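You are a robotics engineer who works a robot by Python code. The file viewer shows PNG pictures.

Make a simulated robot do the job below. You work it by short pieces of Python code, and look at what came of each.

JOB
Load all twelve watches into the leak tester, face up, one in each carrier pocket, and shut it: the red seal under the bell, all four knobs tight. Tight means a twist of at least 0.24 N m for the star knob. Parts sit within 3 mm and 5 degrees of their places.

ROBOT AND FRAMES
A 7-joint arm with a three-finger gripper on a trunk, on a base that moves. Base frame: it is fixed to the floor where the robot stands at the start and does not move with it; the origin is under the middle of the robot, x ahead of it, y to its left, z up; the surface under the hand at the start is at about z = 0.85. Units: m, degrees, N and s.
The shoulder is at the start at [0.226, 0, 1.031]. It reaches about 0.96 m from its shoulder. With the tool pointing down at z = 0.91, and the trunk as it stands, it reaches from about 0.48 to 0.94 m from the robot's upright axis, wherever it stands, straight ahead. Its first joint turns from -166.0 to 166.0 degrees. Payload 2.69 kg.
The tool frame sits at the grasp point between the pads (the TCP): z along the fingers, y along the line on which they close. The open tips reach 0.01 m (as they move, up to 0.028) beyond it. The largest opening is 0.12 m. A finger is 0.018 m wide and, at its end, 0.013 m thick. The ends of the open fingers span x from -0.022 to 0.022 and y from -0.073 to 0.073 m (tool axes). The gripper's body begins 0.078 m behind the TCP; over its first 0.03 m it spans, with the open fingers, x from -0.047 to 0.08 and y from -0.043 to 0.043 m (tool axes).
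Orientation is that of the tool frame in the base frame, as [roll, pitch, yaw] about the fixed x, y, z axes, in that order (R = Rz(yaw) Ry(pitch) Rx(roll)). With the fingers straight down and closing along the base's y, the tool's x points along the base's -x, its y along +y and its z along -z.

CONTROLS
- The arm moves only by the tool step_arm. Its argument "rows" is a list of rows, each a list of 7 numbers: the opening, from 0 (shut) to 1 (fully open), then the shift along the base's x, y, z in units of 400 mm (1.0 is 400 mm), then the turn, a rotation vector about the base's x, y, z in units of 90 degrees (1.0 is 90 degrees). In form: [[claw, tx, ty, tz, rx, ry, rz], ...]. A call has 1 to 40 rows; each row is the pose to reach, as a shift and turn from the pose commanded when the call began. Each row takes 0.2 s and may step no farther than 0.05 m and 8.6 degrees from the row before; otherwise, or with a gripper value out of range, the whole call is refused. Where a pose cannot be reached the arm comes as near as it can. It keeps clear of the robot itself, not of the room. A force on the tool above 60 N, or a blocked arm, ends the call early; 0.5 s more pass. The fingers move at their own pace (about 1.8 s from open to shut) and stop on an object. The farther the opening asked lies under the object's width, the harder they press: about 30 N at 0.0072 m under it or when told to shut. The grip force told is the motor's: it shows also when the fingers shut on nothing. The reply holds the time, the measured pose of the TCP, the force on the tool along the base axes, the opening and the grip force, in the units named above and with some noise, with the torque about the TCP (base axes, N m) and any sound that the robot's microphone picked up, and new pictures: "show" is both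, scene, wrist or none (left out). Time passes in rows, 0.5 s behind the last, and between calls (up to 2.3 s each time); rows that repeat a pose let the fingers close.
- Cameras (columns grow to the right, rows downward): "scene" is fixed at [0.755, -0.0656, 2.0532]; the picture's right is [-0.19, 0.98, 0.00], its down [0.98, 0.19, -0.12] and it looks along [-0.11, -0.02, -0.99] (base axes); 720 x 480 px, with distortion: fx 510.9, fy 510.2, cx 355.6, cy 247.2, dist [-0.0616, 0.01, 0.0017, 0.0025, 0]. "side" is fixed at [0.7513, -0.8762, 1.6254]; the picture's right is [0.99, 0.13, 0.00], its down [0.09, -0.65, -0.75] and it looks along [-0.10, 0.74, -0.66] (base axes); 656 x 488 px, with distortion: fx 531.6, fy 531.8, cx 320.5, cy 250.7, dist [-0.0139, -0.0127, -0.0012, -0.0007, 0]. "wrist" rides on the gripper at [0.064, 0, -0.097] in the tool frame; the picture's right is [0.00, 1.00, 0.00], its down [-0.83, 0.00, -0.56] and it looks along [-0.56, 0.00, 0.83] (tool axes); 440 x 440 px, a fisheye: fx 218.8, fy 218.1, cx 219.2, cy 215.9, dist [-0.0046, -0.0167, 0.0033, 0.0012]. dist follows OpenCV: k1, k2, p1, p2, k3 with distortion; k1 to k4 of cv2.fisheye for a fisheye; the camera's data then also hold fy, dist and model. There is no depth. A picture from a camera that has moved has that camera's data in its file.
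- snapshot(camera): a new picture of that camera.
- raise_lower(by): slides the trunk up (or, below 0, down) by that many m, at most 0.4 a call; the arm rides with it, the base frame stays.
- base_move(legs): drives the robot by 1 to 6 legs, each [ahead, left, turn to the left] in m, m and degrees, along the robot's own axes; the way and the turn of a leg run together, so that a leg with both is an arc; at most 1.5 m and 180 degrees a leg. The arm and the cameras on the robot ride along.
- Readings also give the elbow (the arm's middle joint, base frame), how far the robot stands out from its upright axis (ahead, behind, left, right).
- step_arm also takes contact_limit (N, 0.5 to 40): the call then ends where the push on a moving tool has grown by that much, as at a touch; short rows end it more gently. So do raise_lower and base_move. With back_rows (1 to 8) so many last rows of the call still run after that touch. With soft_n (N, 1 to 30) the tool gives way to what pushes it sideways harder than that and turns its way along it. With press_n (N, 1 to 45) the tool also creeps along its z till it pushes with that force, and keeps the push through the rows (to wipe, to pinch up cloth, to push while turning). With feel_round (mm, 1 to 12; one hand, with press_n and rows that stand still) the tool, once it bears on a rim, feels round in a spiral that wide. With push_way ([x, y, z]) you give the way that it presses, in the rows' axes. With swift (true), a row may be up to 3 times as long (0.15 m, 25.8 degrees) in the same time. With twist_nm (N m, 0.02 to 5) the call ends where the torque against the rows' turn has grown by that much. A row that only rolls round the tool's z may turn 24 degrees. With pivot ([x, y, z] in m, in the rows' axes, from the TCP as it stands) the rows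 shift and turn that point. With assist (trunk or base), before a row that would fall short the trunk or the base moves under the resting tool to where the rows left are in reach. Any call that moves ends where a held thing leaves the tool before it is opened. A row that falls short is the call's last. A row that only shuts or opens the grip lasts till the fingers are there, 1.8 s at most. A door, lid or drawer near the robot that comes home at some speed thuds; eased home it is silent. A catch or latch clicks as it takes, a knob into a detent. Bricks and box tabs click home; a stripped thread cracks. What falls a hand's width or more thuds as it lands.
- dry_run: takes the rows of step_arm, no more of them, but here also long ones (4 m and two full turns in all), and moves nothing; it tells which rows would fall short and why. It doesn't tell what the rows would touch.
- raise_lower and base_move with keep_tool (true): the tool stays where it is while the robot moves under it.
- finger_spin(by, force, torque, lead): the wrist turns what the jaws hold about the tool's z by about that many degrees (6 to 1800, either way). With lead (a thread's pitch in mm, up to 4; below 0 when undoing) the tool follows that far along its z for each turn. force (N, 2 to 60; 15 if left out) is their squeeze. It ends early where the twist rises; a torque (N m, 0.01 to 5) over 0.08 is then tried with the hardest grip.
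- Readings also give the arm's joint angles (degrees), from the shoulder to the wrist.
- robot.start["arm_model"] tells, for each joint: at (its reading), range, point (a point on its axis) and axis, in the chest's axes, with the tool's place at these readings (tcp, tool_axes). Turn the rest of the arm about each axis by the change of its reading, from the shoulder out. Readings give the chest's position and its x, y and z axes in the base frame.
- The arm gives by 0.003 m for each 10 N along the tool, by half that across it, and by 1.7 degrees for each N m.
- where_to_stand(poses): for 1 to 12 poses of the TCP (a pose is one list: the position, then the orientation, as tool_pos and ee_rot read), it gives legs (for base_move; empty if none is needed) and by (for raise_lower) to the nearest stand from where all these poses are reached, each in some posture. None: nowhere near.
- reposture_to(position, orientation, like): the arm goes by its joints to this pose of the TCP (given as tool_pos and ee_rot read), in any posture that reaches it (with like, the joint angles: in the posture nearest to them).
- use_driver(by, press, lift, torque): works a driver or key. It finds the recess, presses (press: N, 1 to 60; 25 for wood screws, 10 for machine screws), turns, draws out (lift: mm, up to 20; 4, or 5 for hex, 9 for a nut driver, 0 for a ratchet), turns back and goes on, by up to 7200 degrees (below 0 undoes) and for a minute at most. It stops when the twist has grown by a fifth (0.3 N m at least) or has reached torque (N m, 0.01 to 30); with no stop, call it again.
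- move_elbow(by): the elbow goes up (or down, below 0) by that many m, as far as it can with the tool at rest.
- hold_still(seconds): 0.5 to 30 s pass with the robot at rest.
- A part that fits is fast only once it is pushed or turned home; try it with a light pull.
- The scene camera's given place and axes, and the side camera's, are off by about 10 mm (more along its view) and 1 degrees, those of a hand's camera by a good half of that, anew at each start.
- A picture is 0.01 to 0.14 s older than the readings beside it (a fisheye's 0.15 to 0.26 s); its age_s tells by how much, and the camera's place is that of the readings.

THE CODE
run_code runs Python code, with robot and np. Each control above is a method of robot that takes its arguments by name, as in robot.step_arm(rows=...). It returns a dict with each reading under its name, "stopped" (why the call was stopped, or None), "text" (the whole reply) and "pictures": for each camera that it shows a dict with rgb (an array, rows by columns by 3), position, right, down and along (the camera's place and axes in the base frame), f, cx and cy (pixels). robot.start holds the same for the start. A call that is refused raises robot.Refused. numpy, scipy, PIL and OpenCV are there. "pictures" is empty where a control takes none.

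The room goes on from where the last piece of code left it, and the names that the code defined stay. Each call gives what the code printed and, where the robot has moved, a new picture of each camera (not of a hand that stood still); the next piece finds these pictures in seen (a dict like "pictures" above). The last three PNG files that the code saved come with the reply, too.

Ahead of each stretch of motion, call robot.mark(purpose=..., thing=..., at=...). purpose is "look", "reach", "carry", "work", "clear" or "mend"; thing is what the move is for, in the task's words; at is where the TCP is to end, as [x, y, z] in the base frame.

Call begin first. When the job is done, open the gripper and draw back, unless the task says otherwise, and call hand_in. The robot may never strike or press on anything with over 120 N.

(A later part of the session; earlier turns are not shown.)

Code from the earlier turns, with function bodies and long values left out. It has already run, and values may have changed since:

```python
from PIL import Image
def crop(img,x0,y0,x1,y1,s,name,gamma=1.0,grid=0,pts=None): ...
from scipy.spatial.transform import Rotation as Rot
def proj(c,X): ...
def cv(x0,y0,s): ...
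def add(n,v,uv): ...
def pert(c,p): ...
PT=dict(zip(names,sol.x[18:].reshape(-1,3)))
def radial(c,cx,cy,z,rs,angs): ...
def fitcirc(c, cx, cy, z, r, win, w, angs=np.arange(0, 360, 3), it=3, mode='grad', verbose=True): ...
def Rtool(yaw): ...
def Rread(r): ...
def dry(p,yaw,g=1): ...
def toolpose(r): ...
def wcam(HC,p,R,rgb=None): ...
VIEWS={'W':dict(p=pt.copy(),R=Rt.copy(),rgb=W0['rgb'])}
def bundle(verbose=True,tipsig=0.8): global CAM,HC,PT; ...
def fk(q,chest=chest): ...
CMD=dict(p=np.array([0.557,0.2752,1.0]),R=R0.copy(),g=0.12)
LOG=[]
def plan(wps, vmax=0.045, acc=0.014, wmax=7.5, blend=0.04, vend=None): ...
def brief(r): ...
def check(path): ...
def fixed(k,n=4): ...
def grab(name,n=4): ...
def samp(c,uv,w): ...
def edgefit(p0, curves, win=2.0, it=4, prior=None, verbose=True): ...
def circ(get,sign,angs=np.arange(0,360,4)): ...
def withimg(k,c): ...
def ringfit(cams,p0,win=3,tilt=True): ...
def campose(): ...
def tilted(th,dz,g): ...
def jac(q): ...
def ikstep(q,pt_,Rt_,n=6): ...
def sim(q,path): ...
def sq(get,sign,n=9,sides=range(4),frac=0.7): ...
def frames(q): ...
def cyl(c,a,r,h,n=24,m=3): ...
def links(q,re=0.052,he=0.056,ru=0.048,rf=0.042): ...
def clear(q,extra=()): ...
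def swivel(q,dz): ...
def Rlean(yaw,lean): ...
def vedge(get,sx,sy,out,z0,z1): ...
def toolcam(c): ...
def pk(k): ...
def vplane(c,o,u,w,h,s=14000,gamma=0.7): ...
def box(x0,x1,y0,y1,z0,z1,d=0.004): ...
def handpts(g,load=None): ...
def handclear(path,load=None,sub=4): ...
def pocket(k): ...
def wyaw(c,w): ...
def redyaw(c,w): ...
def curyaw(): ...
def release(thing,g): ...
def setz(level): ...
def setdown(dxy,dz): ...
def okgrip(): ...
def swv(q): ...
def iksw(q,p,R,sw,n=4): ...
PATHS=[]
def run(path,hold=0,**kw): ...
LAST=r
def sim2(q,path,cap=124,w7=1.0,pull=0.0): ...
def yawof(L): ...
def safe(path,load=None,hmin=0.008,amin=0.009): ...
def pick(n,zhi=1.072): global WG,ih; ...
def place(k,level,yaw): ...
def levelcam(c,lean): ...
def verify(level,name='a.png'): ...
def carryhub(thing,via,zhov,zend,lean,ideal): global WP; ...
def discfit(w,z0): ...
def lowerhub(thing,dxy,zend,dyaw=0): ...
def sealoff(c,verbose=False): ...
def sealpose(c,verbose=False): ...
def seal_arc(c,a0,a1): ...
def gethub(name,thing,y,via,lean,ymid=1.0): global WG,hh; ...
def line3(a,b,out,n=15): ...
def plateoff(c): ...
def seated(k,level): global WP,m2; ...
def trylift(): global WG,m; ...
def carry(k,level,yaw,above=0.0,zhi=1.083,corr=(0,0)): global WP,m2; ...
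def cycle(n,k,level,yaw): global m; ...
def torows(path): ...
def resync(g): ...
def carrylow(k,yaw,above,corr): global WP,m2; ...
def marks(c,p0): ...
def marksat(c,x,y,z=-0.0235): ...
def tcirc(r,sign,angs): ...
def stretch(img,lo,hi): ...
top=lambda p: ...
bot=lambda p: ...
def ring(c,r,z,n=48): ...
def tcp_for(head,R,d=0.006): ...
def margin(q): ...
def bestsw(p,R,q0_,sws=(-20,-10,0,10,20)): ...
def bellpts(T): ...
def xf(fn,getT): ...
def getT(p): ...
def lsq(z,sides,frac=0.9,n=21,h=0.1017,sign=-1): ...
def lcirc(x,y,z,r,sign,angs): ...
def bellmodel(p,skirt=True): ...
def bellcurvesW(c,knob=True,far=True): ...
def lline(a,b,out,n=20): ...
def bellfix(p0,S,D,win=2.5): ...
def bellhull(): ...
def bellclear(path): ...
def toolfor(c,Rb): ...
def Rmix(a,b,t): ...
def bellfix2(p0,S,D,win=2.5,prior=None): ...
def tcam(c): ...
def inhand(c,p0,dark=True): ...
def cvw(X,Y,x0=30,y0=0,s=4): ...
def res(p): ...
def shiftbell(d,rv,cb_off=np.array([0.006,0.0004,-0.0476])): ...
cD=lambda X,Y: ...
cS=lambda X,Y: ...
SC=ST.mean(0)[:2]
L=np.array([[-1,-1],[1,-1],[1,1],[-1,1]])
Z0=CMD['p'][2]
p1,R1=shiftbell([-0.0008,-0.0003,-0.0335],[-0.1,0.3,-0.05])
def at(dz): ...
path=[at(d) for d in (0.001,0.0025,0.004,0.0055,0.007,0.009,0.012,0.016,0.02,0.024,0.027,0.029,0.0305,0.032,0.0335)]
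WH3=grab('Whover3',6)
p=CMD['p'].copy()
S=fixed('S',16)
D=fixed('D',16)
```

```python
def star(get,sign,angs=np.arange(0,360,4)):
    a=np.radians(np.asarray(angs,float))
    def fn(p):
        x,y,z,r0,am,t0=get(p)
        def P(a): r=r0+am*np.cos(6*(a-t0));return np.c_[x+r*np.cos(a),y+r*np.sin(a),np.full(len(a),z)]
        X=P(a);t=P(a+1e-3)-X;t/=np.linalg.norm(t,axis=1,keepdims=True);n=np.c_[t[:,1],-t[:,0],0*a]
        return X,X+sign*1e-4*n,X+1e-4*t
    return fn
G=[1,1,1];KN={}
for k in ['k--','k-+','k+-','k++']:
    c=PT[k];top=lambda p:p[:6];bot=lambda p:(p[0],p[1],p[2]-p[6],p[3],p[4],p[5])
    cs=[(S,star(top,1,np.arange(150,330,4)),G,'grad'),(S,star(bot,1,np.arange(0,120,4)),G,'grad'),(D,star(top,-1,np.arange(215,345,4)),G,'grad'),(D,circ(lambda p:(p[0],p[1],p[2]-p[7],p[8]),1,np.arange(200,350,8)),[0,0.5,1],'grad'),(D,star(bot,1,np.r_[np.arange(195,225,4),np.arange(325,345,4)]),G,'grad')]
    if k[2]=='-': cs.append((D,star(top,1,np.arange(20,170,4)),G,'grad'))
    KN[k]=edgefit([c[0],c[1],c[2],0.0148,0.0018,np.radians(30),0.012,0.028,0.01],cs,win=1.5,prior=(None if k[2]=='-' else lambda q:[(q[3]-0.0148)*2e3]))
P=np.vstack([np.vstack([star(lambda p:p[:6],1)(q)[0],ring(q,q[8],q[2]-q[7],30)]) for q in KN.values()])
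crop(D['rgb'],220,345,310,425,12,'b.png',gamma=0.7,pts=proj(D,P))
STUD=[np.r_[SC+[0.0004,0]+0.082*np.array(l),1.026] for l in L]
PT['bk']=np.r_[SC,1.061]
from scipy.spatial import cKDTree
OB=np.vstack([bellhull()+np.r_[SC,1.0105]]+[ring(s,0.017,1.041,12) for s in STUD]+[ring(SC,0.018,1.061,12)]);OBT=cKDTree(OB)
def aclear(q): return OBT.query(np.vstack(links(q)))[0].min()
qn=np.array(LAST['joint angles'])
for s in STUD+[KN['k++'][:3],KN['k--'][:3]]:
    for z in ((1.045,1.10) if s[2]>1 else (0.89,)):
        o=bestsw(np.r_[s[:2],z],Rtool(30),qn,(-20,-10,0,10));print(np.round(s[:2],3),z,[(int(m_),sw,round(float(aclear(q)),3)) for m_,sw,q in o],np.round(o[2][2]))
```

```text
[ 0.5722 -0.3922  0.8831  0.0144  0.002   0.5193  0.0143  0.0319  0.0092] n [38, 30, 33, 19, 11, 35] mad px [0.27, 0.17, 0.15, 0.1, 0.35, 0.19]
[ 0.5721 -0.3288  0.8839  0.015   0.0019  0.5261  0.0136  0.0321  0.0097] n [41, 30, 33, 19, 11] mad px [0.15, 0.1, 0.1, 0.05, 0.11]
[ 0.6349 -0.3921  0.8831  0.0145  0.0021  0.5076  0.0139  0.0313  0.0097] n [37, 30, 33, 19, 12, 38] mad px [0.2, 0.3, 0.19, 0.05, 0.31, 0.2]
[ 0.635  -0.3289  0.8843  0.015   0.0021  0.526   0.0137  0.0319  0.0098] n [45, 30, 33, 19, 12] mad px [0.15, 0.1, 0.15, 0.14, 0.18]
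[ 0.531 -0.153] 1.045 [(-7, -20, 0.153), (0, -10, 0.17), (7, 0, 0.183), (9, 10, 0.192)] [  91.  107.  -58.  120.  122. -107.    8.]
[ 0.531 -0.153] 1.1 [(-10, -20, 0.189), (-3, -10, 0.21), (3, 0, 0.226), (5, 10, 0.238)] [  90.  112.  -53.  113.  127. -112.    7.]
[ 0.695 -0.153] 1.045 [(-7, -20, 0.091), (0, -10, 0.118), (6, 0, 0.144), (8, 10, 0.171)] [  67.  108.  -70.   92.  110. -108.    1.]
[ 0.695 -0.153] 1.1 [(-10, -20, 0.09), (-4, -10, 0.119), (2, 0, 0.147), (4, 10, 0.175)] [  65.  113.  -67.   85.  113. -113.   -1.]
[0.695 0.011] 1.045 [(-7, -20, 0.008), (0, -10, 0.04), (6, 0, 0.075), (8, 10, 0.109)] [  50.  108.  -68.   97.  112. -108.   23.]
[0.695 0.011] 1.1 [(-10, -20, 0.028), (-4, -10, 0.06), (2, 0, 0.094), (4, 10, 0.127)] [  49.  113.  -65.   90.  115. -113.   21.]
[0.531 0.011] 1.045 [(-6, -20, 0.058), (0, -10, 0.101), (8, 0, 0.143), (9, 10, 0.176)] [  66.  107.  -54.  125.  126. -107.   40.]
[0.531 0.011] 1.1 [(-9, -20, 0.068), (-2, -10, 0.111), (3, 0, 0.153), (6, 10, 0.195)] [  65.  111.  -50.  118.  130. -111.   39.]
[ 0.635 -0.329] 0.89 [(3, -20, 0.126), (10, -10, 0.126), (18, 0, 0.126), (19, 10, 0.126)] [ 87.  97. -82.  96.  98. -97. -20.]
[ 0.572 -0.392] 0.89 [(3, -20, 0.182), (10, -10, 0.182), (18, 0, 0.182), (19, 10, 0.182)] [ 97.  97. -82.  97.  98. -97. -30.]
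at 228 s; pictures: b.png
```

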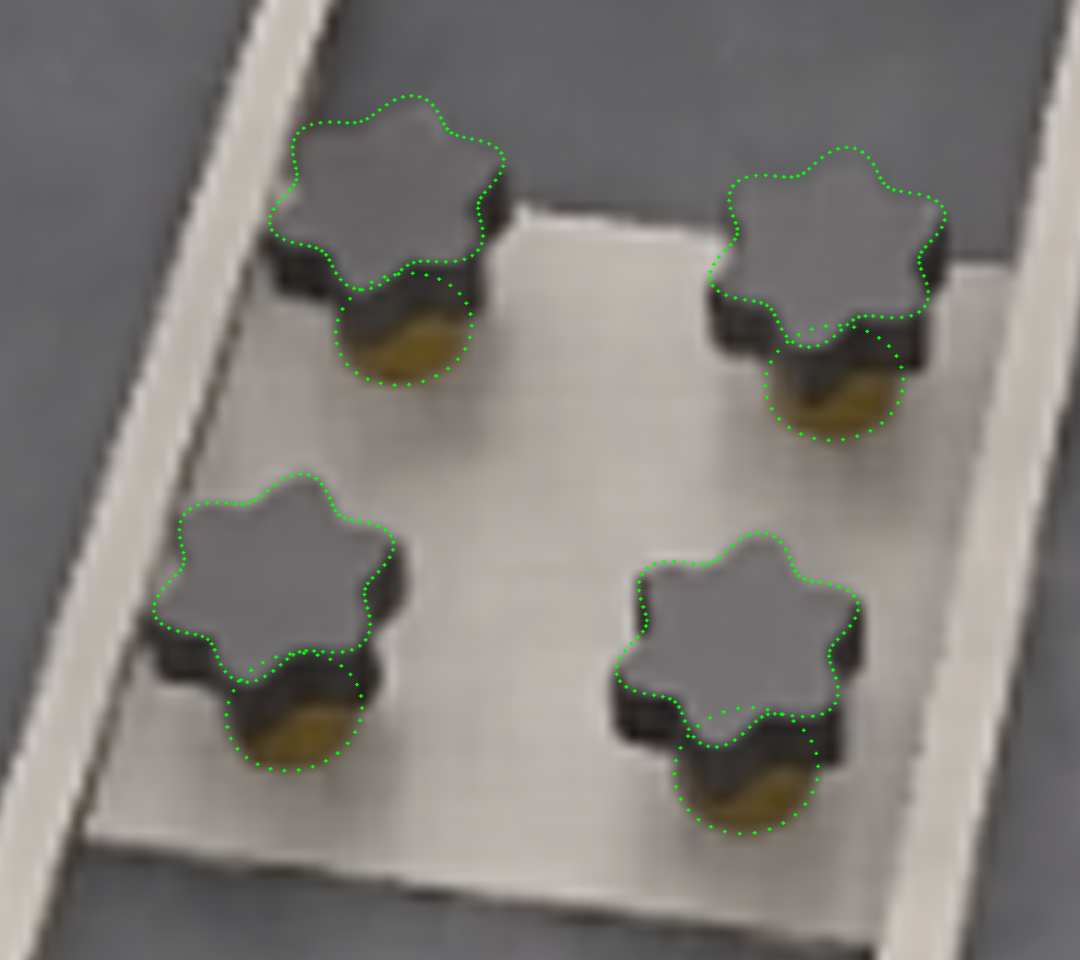

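```python
def hclear(path,load=None,tree=None,sub=3):
    tree=tree or OBT;pp=[(CMD['p'],CMD['R'],CMD['g'])]+list(path);o=[]
    for a,b in zip(pp[:-1],pp[1:]):
        H=handpts(b[2],load);rv=Rot.from_matrix(b[1]@a[1].T).as_rotvec()
        o.append(min(tree.query(H@(Rot.from_rotvec(t*rv).as_matrix()@a[1]).T+a[0]+t*(b[0]-a[0]))[0].min() for t in np.arange(1,sub+1)/sub))
    return np.round(o,3)
def armclear(path):
    Q=sim2(np.array(LAST['joint angles']),path,118,1);return round(min(aclear(q) for q in Q),3),round(min(margin(q) for q in Q),1),np.round(Q[-1])
gx,gy=np.meshgrid(np.linspace(-0.1017,0.1017,41),np.linspace(-0.1017,0.1017,41))
PLATE=np.c_[gx.ravel()+SC[0],gy.ravel()+SC[1],np.full(gx.size,1.0105)]
BASEP=np.c_[gx.ravel()+SC[0],gy.ravel()+SC[1],np.full(gx.size,0.888)]
def mkob(mounted=()):
    global OB,OBT
    OB=np.vstack([bellhull()+np.r_[SC,1.0105],PLATE,BASEP]+[ring(s,0.004,z,8) for s in STUD for z in (1.018,1.026)]+[ring(STUD[i],r_,z,18) for i in mounted for z,r_ in ((1.028,0.0165),(1.042,0.0165),(1.042,0.008))]+[ring(SC,r_,z,24) for z,r_ in ((1.061,0.018),(1.061,0.009),(1.05,0.018),(1.03,0.01))]);OBT=cKDTree(OB)
mkob()
KP={k:np.r_[v[:2],0.8825] for k,v in KN.items()}
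BIAS=np.array([-0.001,0.0006,0.0018])
robot.mark(purpose='clear',thing='bell',at=list(CMD['p']+[-0.01,0,0.055]))
run([(CMD['p'].copy(),CMD['R'],0.058)])
p=CMD['p'].copy();RK=Rtool(30);hv=KP['k++']+[0,0,0.04]-BIAS
path=plan([(p+[-0.008,0,0.062],None,0.058,0.025),(np.r_[0.625,-0.30,1.10],Rmix(CMD['R'],RK,0.55),0.05,0.09),(hv+[0,0,0.04],RK,0.044,0.04),(hv,RK,0.044)],vend=0.008)
hc=hclear(path);print(hc,armclear(path));ok=check(path) and hc[3:].min()>0.012 and hc.min()>0.005
if ok:
    robot.mark(purpose='reach',thing='star knob',at=list(KP['k++']+[0,0,0.0075]))
    run(path,hold=1)
    WK=grab('Wk1',6);S=fixed('S',12);D=fixed('D',12)
    crop(WK['rgb'],110,60,330,280,4,'a.png',gamma=0.7)
    Image.fromarray(np.hstack([crop(S['rgb'],300,170,440,310,6,None),crop(D['rgb'],225,180,370,320,6,None)])).save('b.png')
```

```text
t=229.9 pos [0.6062, -0.0711, 1.0597] rot [179.9, 29.0, -179.5] F [-0.4, 1.0, 0.2] T [0.0, -0.02, 0.02] gap 0.0579 gf 0.0 elbow [0.2992, -0.3414, 1.1201] q [82.3, 100.6, -50.5, 131.1, 101.3, -94.0, 53.6] chest [0.126, 0.0013, 1.0319]  
   | mean force: [0.14, 0.64, -1.93]
   | joints allow a turn about the tool's z of: [120.0, -220.0]
   pose [ 0.6053 -0.0713  1.0613] minus cmd mm [-4.9  1.3  5.5] deg [ 0.15 -0.01  0.11] rows 1
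   swivel -6.9 clear 0.177
[0.009 0.009 0.006 0.017 0.02  0.052 0.061 0.074 0.085 0.095 0.098 0.104 0.106 0.106 0.106] (np.float64(0.151), np.float64(1.9), array([  84.,   88.,  -70.,   94.,   90., -110.,  -20.]))
15 every row is in reach
t=233.3 pos [0.6349, -0.3284, 0.92] rot [179.7, -0.4, -149.9] F [0.3, 0.4, -0.7] T [0.01, 0.02, 0.02] gap 0.0443 gf 0.2 elbow [0.2792, -0.3518, 1.0993] q [87.0, 100.3, -80.9, 94.4, 101.2, -98.4, -21.0] chest [0.1261, -0.0, 1.0284]  
   | joints allow a turn about the tool's z of: [170.0, -150.0]
   pose [ 0.6346 -0.3282  0.9223] minus cmd mm [-1.4  1.3  1.6] deg [0.07 0.32 0.05] rows 16
   swivel 1.5 clear 0.161
Wk1 pose [ 0.6346 -0.3282  0.9223] minus read mm [-0.26  0.21  2.33] minus cmd mm [-1.37  1.29  1.63] rot-cmd [0.07 0.32 0.05]
at 233 s; pictures: scene, wrist, side, a.png, b.png
```

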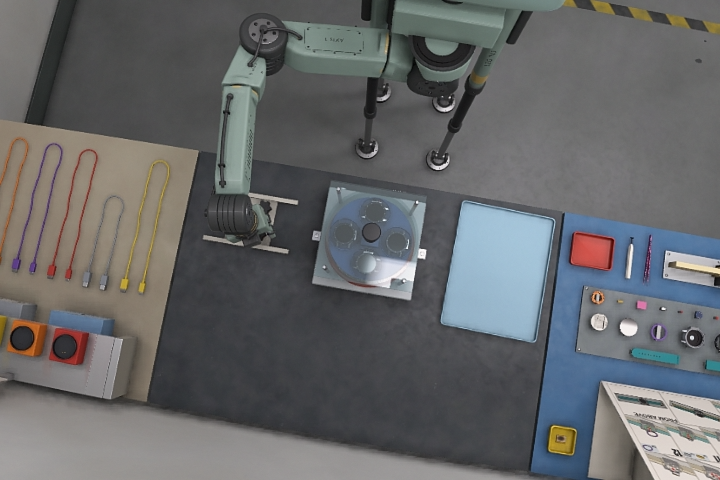

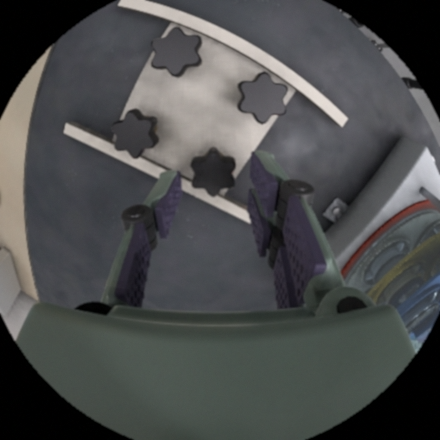

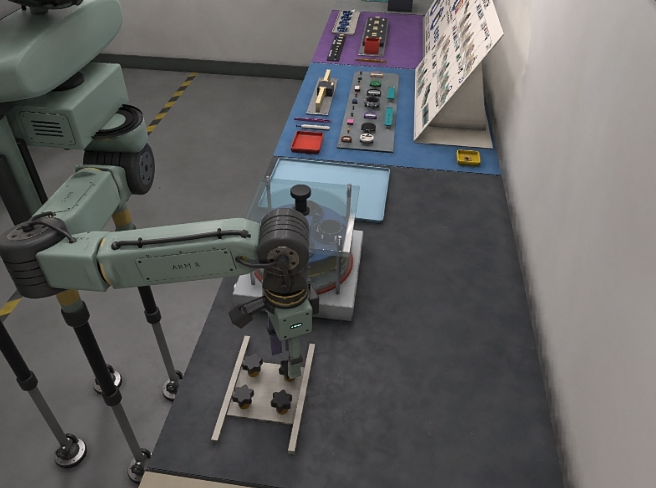

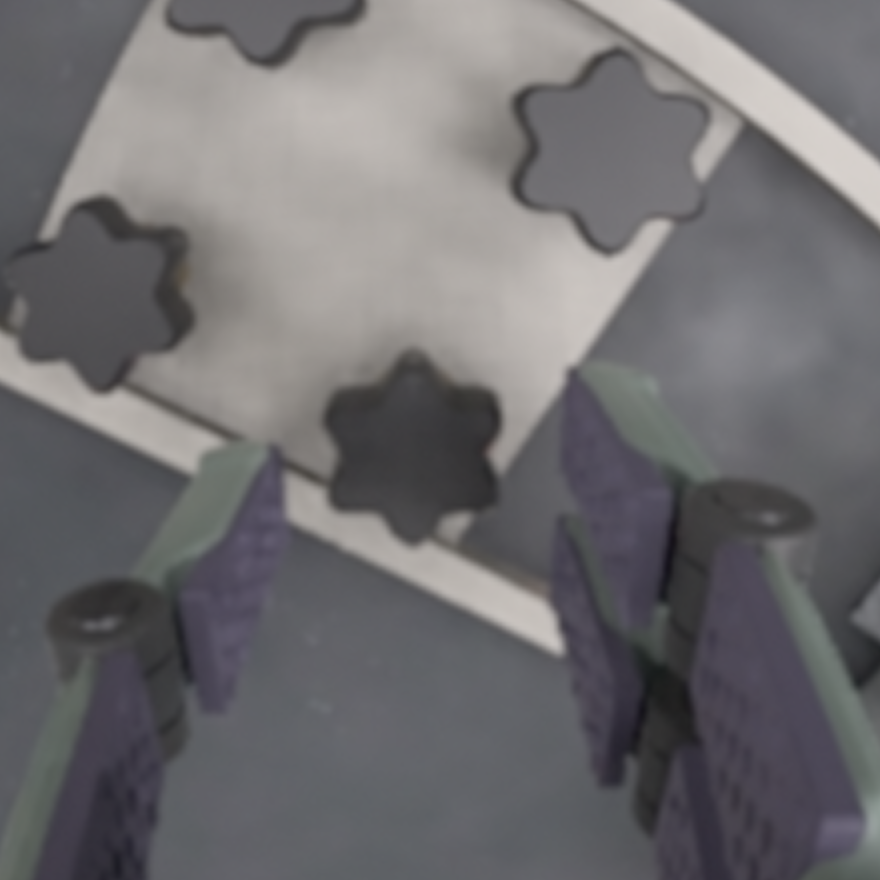

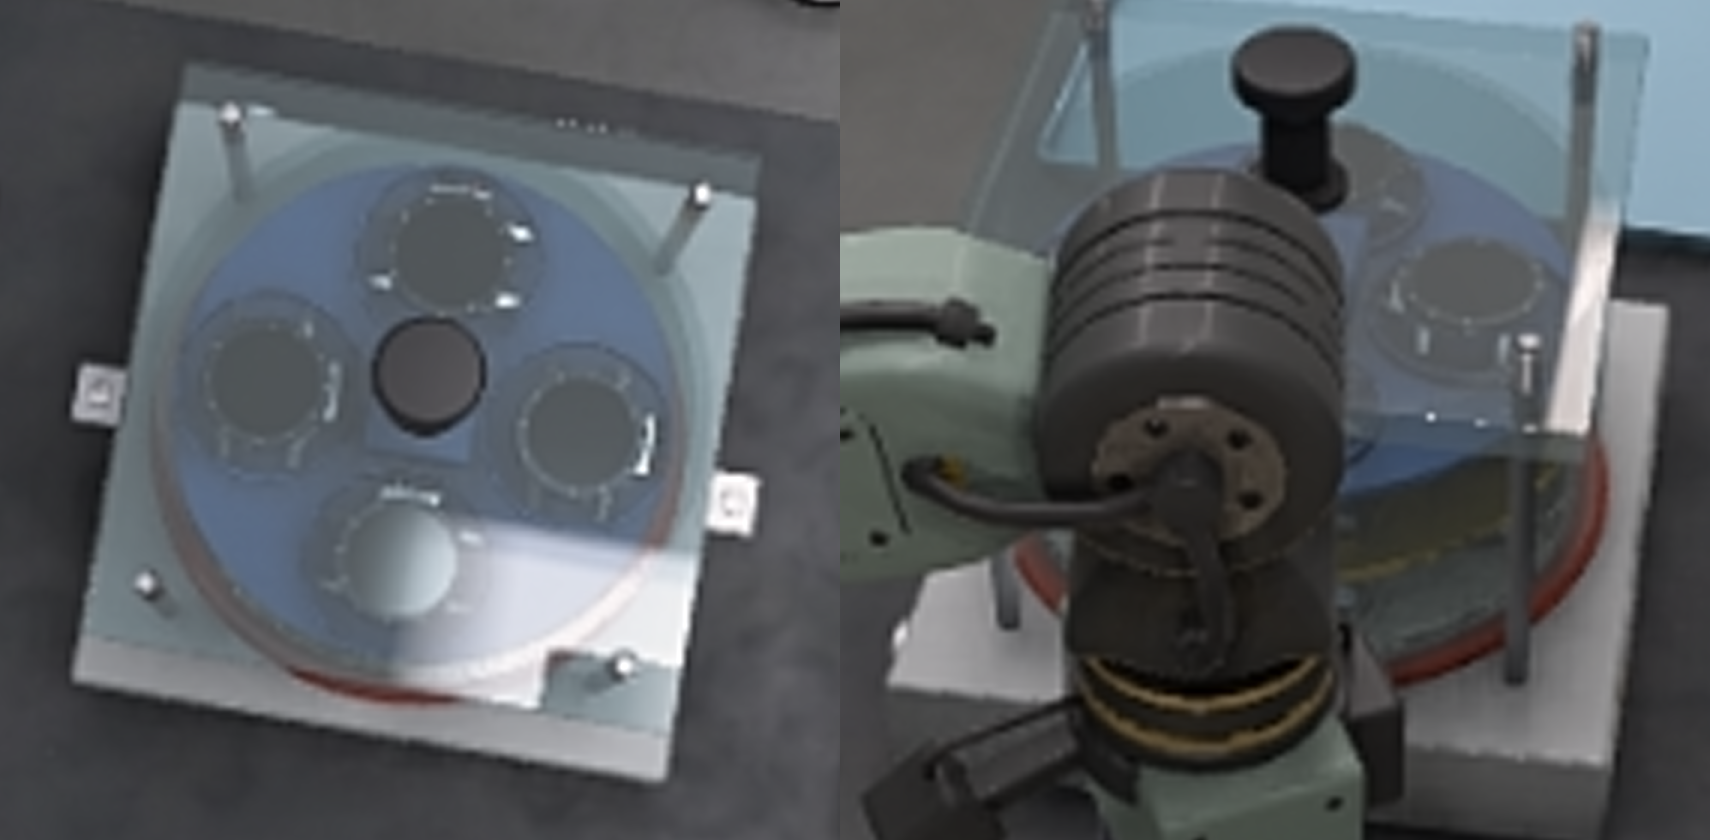

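```python
def starsil(get,cam,thick=0.013,angs=np.arange(0,360,4)):
    # silhouette of the star prism: top outline where the wall faces away from the camera, bottom outline elsewhere
    def mk(p0):
        X,Xo,_=star(get,1,angs)(p0);n=(Xo-X)/1e-4;v=cam['position']-X;v/=np.linalg.norm(v,axis=1,keepdims=True);d=(n*v).sum(1)
        return np.asarray(angs)[d<-0.03],np.asarray(angs)[d>0.2]
    return mk
def fitknob(c,p0,fixz=True,win=2.5,verbose=True,r0=0.0145,am=0.002,angs=np.arange(0,360,4)):
    top=lambda p:(p[0],p[1],p[2],r0,am,p[3]);bot=lambda p:(p[0],p[1],p[2]-0.013,r0,am,p[3])
    a1,a2=starsil(top,c,angs=angs)(p0)
    cs=[(c,star(top,1,a1),[1,1,1],'grad')]+([(c,star(bot,1,a2),[1,1,1],'grad')] if len(a2) else [])
    return edgefit(p0,cs,win=win,prior=(lambda q:[(q[2]-p0[2])*3e3]) if fixz else None,verbose=verbose)
P=[]
for k in KP:
    f=fitknob(WK,np.r_[KP[k],np.radians(30)],True);print(k,np.round((f[:3]-KP[k])*1000,1),np.degrees(f[3]))
    P+=[star(lambda p:(p[0],p[1],p[2]-dz,0.0145,0.002,p[3]),1)(f)[0] for dz in (0,0.013)]
    if k=='k++': fk1=f
crop(WK['rgb'],100,20,300,210,5,'a.png',gamma=0.7,pts=proj(WK,np.vstack(P)))
V=VIEWS['Wk1'];print('knob top in tool',V['R'].T@(fk1[:3]-V['p']))
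```

```text
[ 0.5721 -0.393   0.8825  0.5148] n [42] mad px [0.3]
k-- [-0.1 -0.9  0. ] 29.49469937675452
[ 0.5718 -0.3295  0.8825  0.5238] n [51] mad px [0.46]
k-+ [-0.3 -0.6  0. ] 30.01423109275025
[ 0.635  -0.3928  0.8825  0.5262] n [39, 20] mad px [0.32, 0.41]
k+- [ 0.  -0.7  0. ] 30.151546453319472
[ 0.6348 -0.3301  0.8825  0.5163] n [46, 20] mad px [0.26, 0.42]
k++ [-0.2 -1.2  0. ] 29.583122092395957
knob top in tool [ 0.0006 -0.0019  0.0398]
at 233 s; pictures: a.png
```

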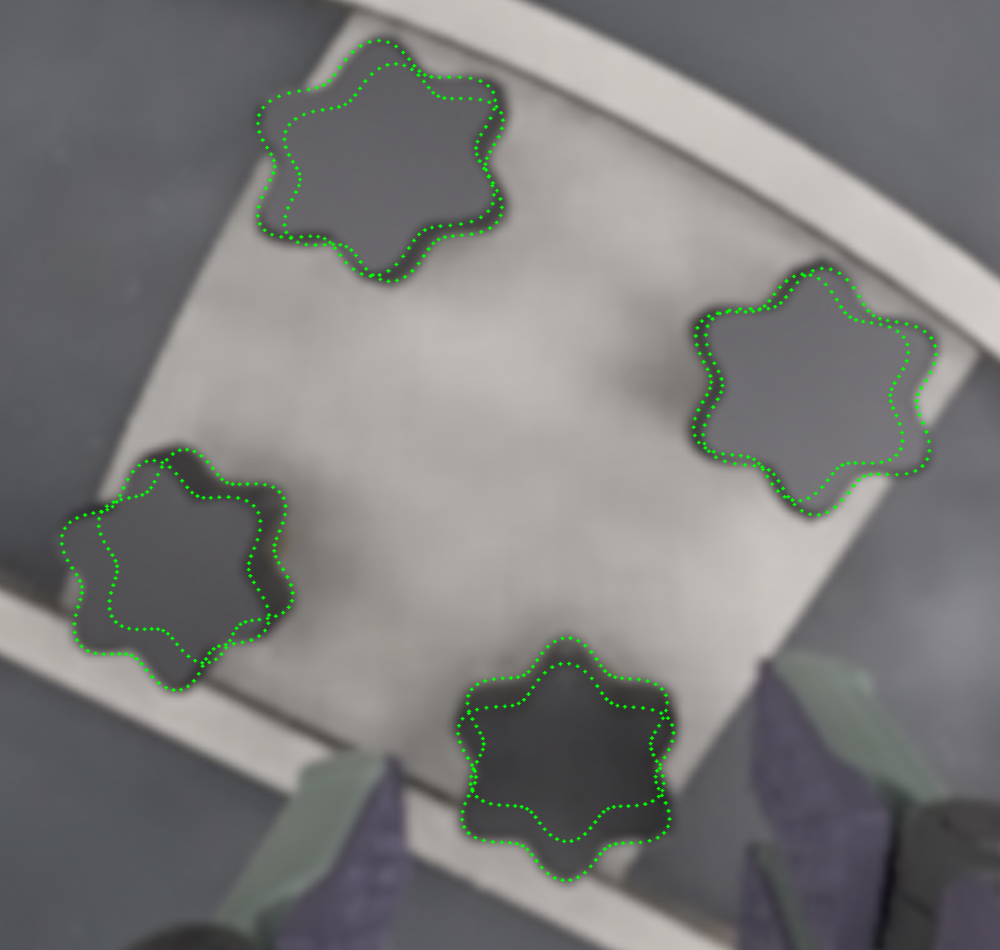

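```python
GK=0.024
def pickknob(ft,V):
    d=V['R'].T@(ft[:3]-V['p']);pg=CMD['p']+V['R']@(d-[0,0.0002,0.0075])
    robot.mark(purpose='reach',thing='star knob',at=list(pg))
    pm=pg.copy();pm[2]=CMD['p'][2]-0.008
    run(plan([(pm,None,0.043,0.004),(pg,None,0.040)],acc=0.008,vend=0.005))
    run([(pg,CMD['R'],GK)],hold=1)
pickknob(fk1,V)
WG=grab('Wkg',6);T=toolcam(WG)
kin=fitknob(T,[0,0,-0.0075,0],False,angs=np.r_[np.arange(-50,51,4),np.arange(130,231,4)]);print(np.round(kin[:3]*1000,1),np.degrees(kin[3]))
crop(WG['rgb'],150,130,290,260,7,'a.png',gamma=0.7,pts=proj(T,np.vstack([star(lambda p:(p[0],p[1],p[2]-dz,0.0145,0.002,p[3]),1)(kin)[0] for dz in (0,0.013)])))
```

```text
t=234.6 pos [0.6348, -0.3314, 0.888] rot [179.7, -0.4, -149.9] F [0.8, -0.3, 0.0] T [-0.01, 0.01, 0.02] gap 0.0401 gf 0.1 elbow [0.2776, -0.3531, 1.0828] q [87.2, 97.4, -83.0, 95.5, 98.3, -96.6, -20.9] chest [0.1261, -0.0, 1.0284]  
   | joints allow a turn about the tool's z of: [190.0, -150.0]
   pose [ 0.6345 -0.3305  0.8885] minus cmd mm [-1.9  1.   0.1] deg [0.09 0.3  0.07] rows 5
   swivel 0.8 clear 0.146
t=235.5 pos [0.6347, -0.3313, 0.888] rot [179.7, -0.4, -149.9] F [0.1, 0.4, 0.2] T [-0.05, -0.03, -0.01] gap 0.0306 gf 23.4 elbow [0.2776, -0.3531, 1.0828] q [87.2, 97.4, -83.0, 95.5, 98.3, -96.6, -20.9] chest [0.1261, -0.0, 1.0284]  
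   | mean force: [0.06, -0.16, 0.34]
   | joints allow a turn about the tool's z of: [190.0, -150.0]
   pose [ 0.6344 -0.3306  0.8884] minus cmd mm [-1.9  1.  -0. ] deg [0.08 0.29 0.06] rows 2
   swivel 0.8 clear 0.146
Wkg pose [ 0.6344 -0.3306  0.8884] minus read mm [-0.31  0.74  0.37] minus cmd mm [-1.95  1.02 -0.01] rot-cmd [0.08 0.29 0.06]
[ 0.0007 -0.0004 -0.0067  0.001 ] n [25, 19] mad px [0.24, 0.33]
[ 0.7 -0.4 -6.7] 0.058738096898030646
at 236 s; pictures: scene, wrist, side, a.png
```

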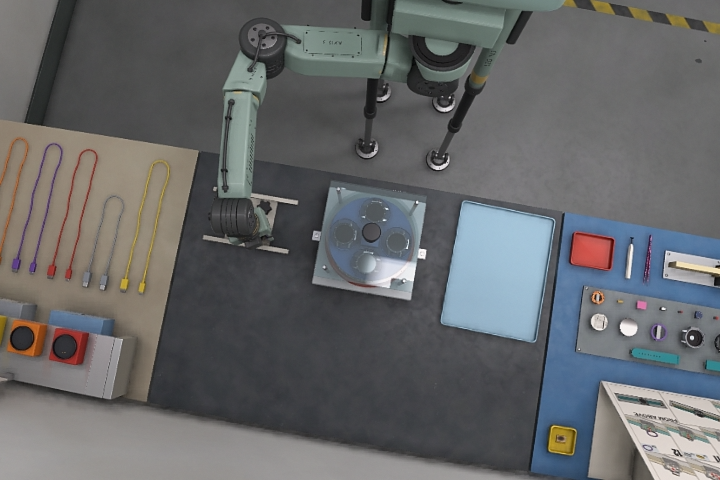

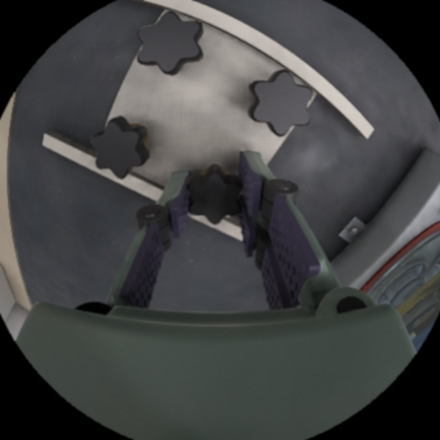

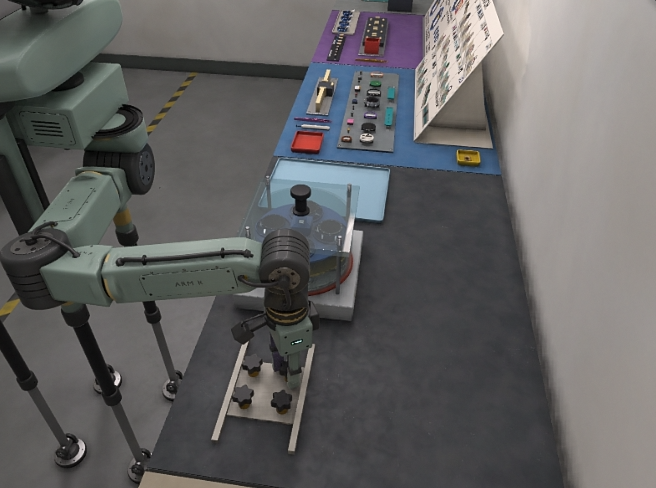

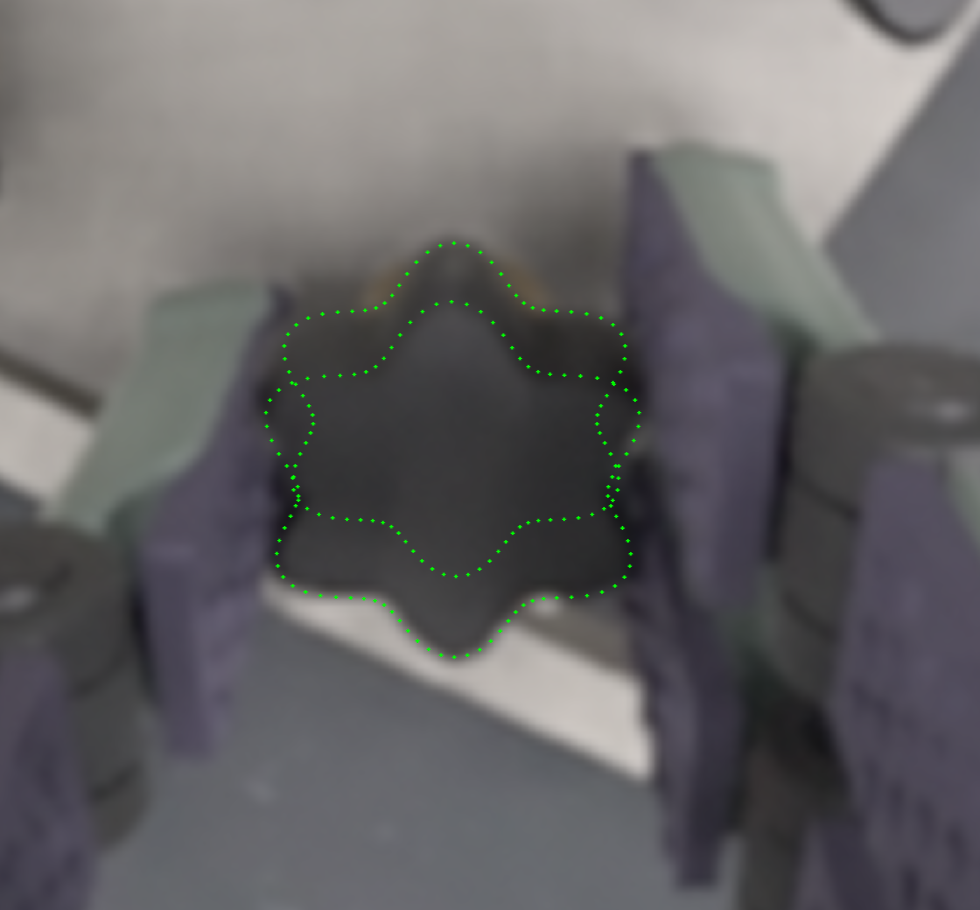

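```python
KL=np.vstack([ring((0,0),0.0095,0.038,12),ring((0,0),0.0165,0.02,12)])
RS=Rot.from_rotvec([-0.08,-0.2,0],degrees=True).as_matrix()@Rtool(30)
def tostud(i,R=RS,zt=1.071):
    p=CMD['p'].copy();hv=np.r_[STUD[i][:2],zt]-BIAS;d=hv[:2]-p[:2];n=np.linalg.norm(d)
    # where the way crosses the plate's -y edge, less a margin
    t=max(0.15,((SC[1]-0.1017-0.085)-p[1])/d[1])
    path=plan([(p+[0,0,0.045],None,None,0.025),(np.r_[p[:2]+t*d,zt+0.024],R,None,0.06),(hv+[0,0,0.016],R,None,0.016),(hv,R,None)],vmax=0.04,acc=0.011,vend=0.006)
    hc=hclear(path,KL);print(hc,armclear(path));return path,(check(path) and hc[:-3].min()>0.012 and hc.min()>0.004)
path,ok=tostud(0)
if ok:
    robot.mark(purpose='carry',thing='star knob',at=list(np.r_[STUD[0][:2],1.062]))
    run(path,hold=2)
    WS=grab('Ws0',8);S=fixed('S',8);D=fixed('D',12)
    P=np.vstack([ring(s,0.004,1.026,8) for s in STUD]+[bellmodel(np.r_[SC,1.0105,0,0,0],False)])
    crop(WS['rgb'],0,0,440,330,3,'a.png',pts=proj(WS,P))
    crop(D['rgb'],205,170,295,270,10,'b.png')
```

```text
[0.109 0.109 0.105 0.095 0.08  0.073 0.065 0.057 0.049 0.034 0.023 0.017 0.01  0.007] (np.float64(0.136), np.float64(5.5), array([  94.,  113.,  -58.,  117.,  126., -105.,    5.]))
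14 every row is in reach
t=237.3 pos [0.6094, -0.2918, 1.0163] rot [-179.7, 0.0, -149.9] F [0.3, -0.4, 0.5] T [-0.02, 0.0, -0.01] gap 0.022 gf 0.1 elbow [0.2675, -0.3421, 1.1449] q [88.7, 106.5, -71.5, 97.0, 109.2, -105.5, -16.5] chest [0.1258, 0.0001, 1.032] STOP stopped in row 7: the held thing left the tool; the commanded pose is now the measured one
   | joints allow a turn about the tool's z of: [50.0, -150.0]
   | stopped in row 7: the held thing left the tool; the commanded pose is now the measured one
   pose [ 0.6082 -0.292   1.0195] minus cmd mm [-4.5 -0.7 -1.7] deg [-0.1   0.05 -0.08] rows 16
   swivel 0.7 clear 0.212
Ws0 pose [ 0.6082 -0.292   1.0195] minus read mm [-1.16 -0.16  3.17] minus cmd mm [-4.49 -0.74 -1.69] rot-cmd [-0.1   0.05 -0.08]
at 237 s; pictures: scene, wrist, side, a.png, b.png
```

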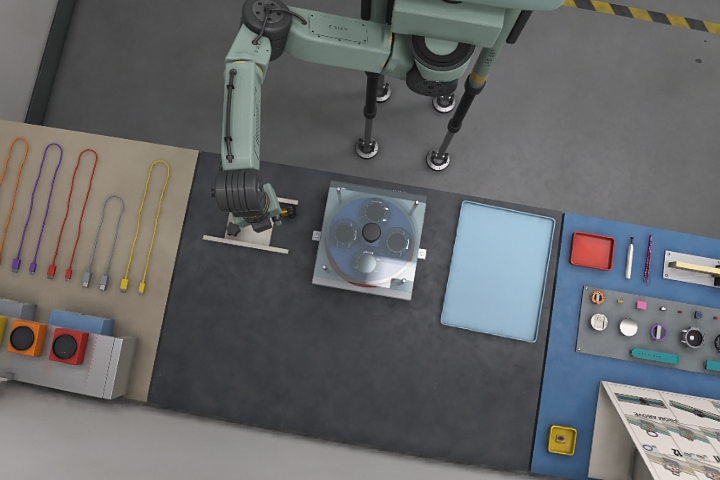

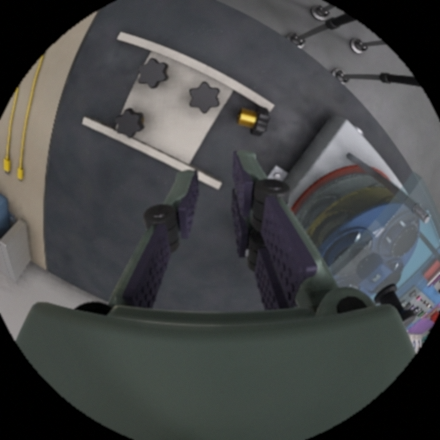

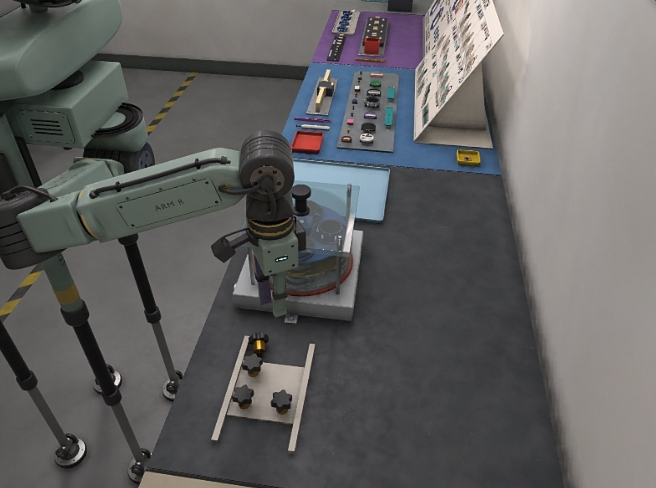

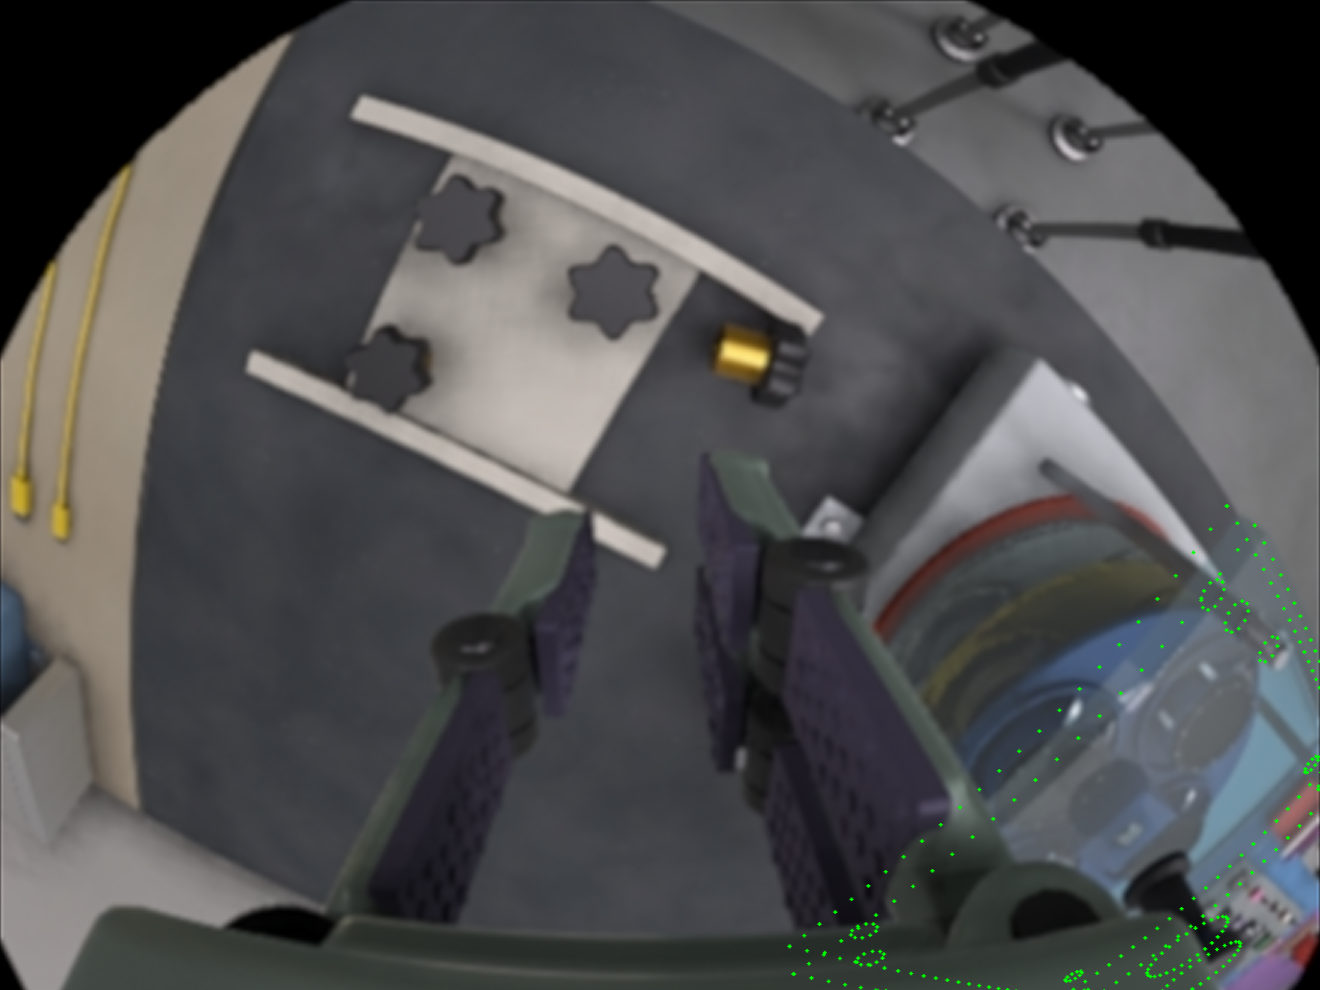

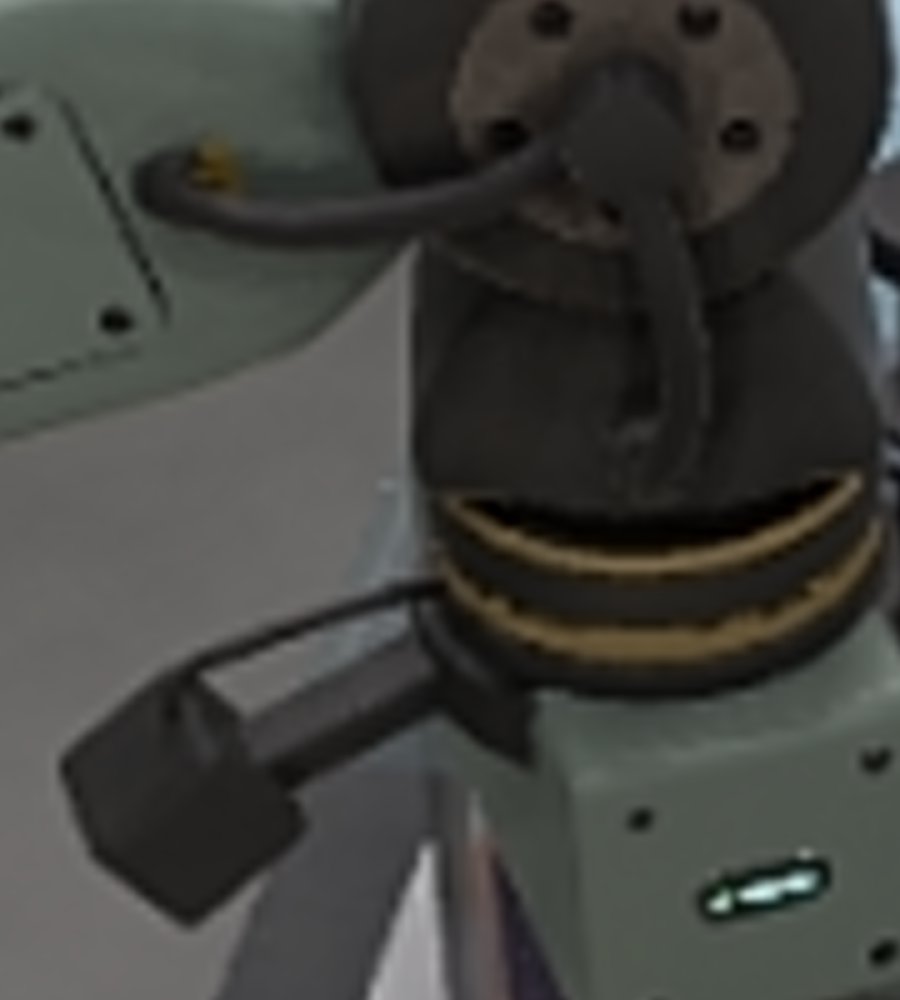

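```python
print(LAST['text'])
print([r_[0] for r_ in (lambda: [[round(float(np.clip(g/0.12,0,1)),5)] for p,R,g in path])()])
for j,(q,st,pa,q2,stp) in enumerate(PATHS):
    if stp and 'left' in stp:
        print(j,stp[:40],'start',np.round(st[0],4),'gaps',np.round([g for _,_,g in pa][:10],5));print(np.round([p-st[0] for p,_,_ in pa][:9],4))
        print(' before:',[np.round([g for _,_,g in PATHS[j-k][2]][-3:],5) for k in (1,2)])
for j,l in enumerate(LOG):
    if l['stopped'] and 'left' in l['stopped']:
        print('----',j);print(LOG[j-1]['text'][:230].replace('\n',' | '));print(l['text'].replace('\n',' | '))
S=fixed('S',16);D=fixed('D',16);WS=grab('Wdrop',12)
crop(WS['rgb'],215,85,295,155,12,'a.png',gamma=0.7,grid=10)
crop(D['rgb'],235,320,285,370,16,'b.png',gamma=0.7,grid=10)
crop(S['rgb'],268,190,312,230,18,'c.png',gamma=0.7,grid=10)
```

```text
clock: 237.3
tool_pos: [0.6094, -0.2918, 1.0163]
ee_rot: [-179.7, 0.0, -149.9]
force: [0.3, -0.4, 0.5]
torque: [-0.02, 0.0, -0.01]
finger_gap: 0.022
grasp_force: 0.1
joint angles: [88.7, 106.5, -71.5, 97.0, 109.2, -105.5, -16.5]
elbow: [0.2675, -0.3421, 1.1449]
joints allow a turn about the tool's z of: [50.0, -150.0]
trunk travel left (down, up): [-0.609, 0.005]
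robot x, y, heading: [-0.0012, -0.0005, 0.1]
stands out: [0.658, 0.306, 0.306, 0.407]
chest position: [0.1258, 0.0001, 1.032]
chest axes: [[1.0, 0.0, 0.0003], [0.0, 1.0, -0.0004], [-0.0003, 0.0004, 1.0]]
stopped in row 7: the held thing left the tool; the commanded pose is now the measured one
[0.2, 0.2, 0.2, 0.2, 0.2, 0.2, 0.2, 0.2, 0.2, 0.2, 0.2, 0.2, 0.2, 0.2]
28 stopped in row 8: the held thing left th start [0.7323 0.307  0.8916] gaps [0.041 0.041 0.041 0.041 0.041 0.041 0.041 0.041 0.041 0.041]
[[ 0.      0.      0.0065]
 [-0.0001 -0.0009  0.0239]
 [-0.0013 -0.0081  0.0511]
 [-0.0037 -0.0223  0.0875]
 [-0.0079 -0.0476  0.1234]
 [-0.0142 -0.0853  0.1456]
 [-0.021  -0.1266  0.1605]
 [-0.0279 -0.1679  0.1754]
 [-0.0349 -0.2098  0.1884]]
 before: [array([0.054, 0.054, 0.041]), array([0.054])]
36 stopped in row 10: the held thing left t start [0.6612 0.3093 0.9027] gaps [0.041 0.041 0.041 0.041 0.041 0.041 0.041 0.041 0.041 0.041]
[[ 0.      0.      0.0035]
 [-0.     -0.0001  0.0128]
 [-0.0003 -0.0024  0.0276]
 [-0.0017 -0.0114  0.0419]
 [-0.0035 -0.0236  0.0546]
 [-0.0057 -0.0385  0.07  ]
 [-0.0084 -0.0574  0.0871]
 [-0.0121 -0.0823  0.1053]
 [-0.0164 -0.1117  0.1233]]
 before: [array([0.041, 0.041, 0.041]), array([0.054, 0.054, 0.041])]
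63 stopped in row 7: the held thing left th start [ 0.6363 -0.3316  0.8884] gaps [0.024 0.024 0.024 0.024 0.024 0.024 0.024 0.024 0.024 0.024]
[[ 0.      0.      0.0063]
 [-0.      0.      0.0231]
 [-0.0023  0.0039  0.0499]
 [-0.0105  0.0179  0.084 ]
 [-0.0195  0.0334  0.1176]
 [-0.0286  0.0489  0.1513]
 [-0.0401  0.0685  0.1817]
 [-0.0567  0.0969  0.1993]
 [-0.0728  0.1244  0.2019]]
 before: [array([0.024]), array([0.0411, 0.0403, 0.04  ])]
---- 52
clock: 155.6 | tool_pos: [0.7315, 0.3075, 0.8912] | ee_rot: [179.6, 0.0, 170.7] | force: [-0.6, -0.4, 0.9] | mean force: [0.13, 0.09, 0.13] | torque: [0.02, -0.03, 0.0] | finger_gap: 0.0463 | grasp_force: 17.5 | joint angles: [9.3, 104.4, -93.0, 
clock: 157.5 | tool_pos: [0.7207, 0.2292, 1.0308] | ee_rot: [179.5, 0.2, 173.6] | force: [-0.3, -0.2, -0.6] | torque: [-0.01, -0.03, -0.01] | finger_gap: 0.0415 | grasp_force: 0.0 | joint angles: [19.8, 114.2, -81.8, 81.3, 113.1, -100.7, 71.8] | elbow: [0.5437, -0.078, 1.1864] | joints allow a turn about the tool's z of: [100.0, -240.0] | trunk travel left (down, up): [-0.61, 0.003] | robot x, y, heading: [-0.0012, -0.0002, 0.1] | stands out: [0.769, 0.306, 0.306, 0.306] | chest position: [0.1251, -0.0008, 1.0313] | chest axes: [[1.0, 0.0001, 0.0002], [-0.0001, 1.0, 0.0007], [-0.0002, -0.0007, 1.0]] | stopped in row 8: the held thing left the tool; the commanded pose is now the measured one
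---- 60
clock: 174.8 | tool_pos: [0.6612, 0.3088, 0.9031] | ee_rot: [179.9, -0.1, 175.3] | force: [0.5, 0.3, -0.6] | torque: [0.03, 0.01, -0.04] | finger_gap: 0.0465 | grasp_force: 17.4 | joint angles: [12.9, 105.2, -89.1, 94.0, 105.4, -89.7, 86.0] | elb
clock: 177.1 | tool_pos: [0.6486, 0.2234, 1.0064] | ee_rot: [-179.9, 0.0, 147.0] | force: [-0.4, -0.2, -0.2] | torque: [-0.03, 0.03, 0.01] | finger_gap: 0.0404 | grasp_force: 0.0 | joint angles: [26.1, 112.1, -76.7, 98.9, 114.2, -98.8, 110.3] | elbow: [0.5342, -0.1138, 1.1753] | joints allow a turn about the tool's z of: [60.0, -280.0] | trunk travel left (down, up): [-0.608, 0.005] | robot x, y, heading: [-0.0012, -0.0002, 0.1] | stands out: [0.695, 0.306, 0.306, 0.306] | chest position: [0.1264, 0.0014, 1.0315] | chest axes: [[1.0, 0.0002, -0.0004], [-0.0002, 1.0, -0.0005], [0.0004, 0.0005, 1.0]] | stopped in row 10: the held thing left the tool; the commanded pose is now the measured one
---- 87
clock: 235.5 | tool_pos: [0.6347, -0.3313, 0.888] | ee_rot: [179.7, -0.4, -149.9] | force: [0.1, 0.4, 0.2] | mean force: [0.06, -0.16, 0.34] | torque: [-0.05, -0.03, -0.01] | finger_gap: 0.0306 | grasp_force: 23.4 | joint angles: [87.2, 97.4, -83
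clock: 237.3 | tool_pos: [0.6094, -0.2918, 1.0163] | ee_rot: [-179.7, 0.0, -149.9] | force: [0.3, -0.4, 0.5] | torque: [-0.02, 0.0, -0.01] | finger_gap: 0.022 | grasp_force: 0.1 | joint angles: [88.7, 106.5, -71.5, 97.0, 109.2, -105.5, -16.5] | elbow: [0.2675, -0.3421, 1.1449] | joints allow a turn about the tool's z of: [50.0, -150.0] | trunk travel left (down, up): [-0.609, 0.005] | robot x, y, heading: [-0.0012, -0.0005, 0.1] | stands out: [0.658, 0.306, 0.306, 0.407] | chest position: [0.1258, 0.0001, 1.032] | chest axes: [[1.0, 0.0, 0.0003], [0.0, 1.0, -0.0004], [-0.0003, 0.0004, 1.0]] | stopped in row 7: the held thing left the tool; the commanded pose is now the measured one
Wdrop pose [ 0.6082 -0.292   1.0195] minus read mm [-1.16 -0.16  3.17] minus cmd mm [-4.49 -0.74 -1.69] rot-cmd [-0.1   0.05 -0.08]
at 237 s; pictures: a.png, b.png, c.png
```

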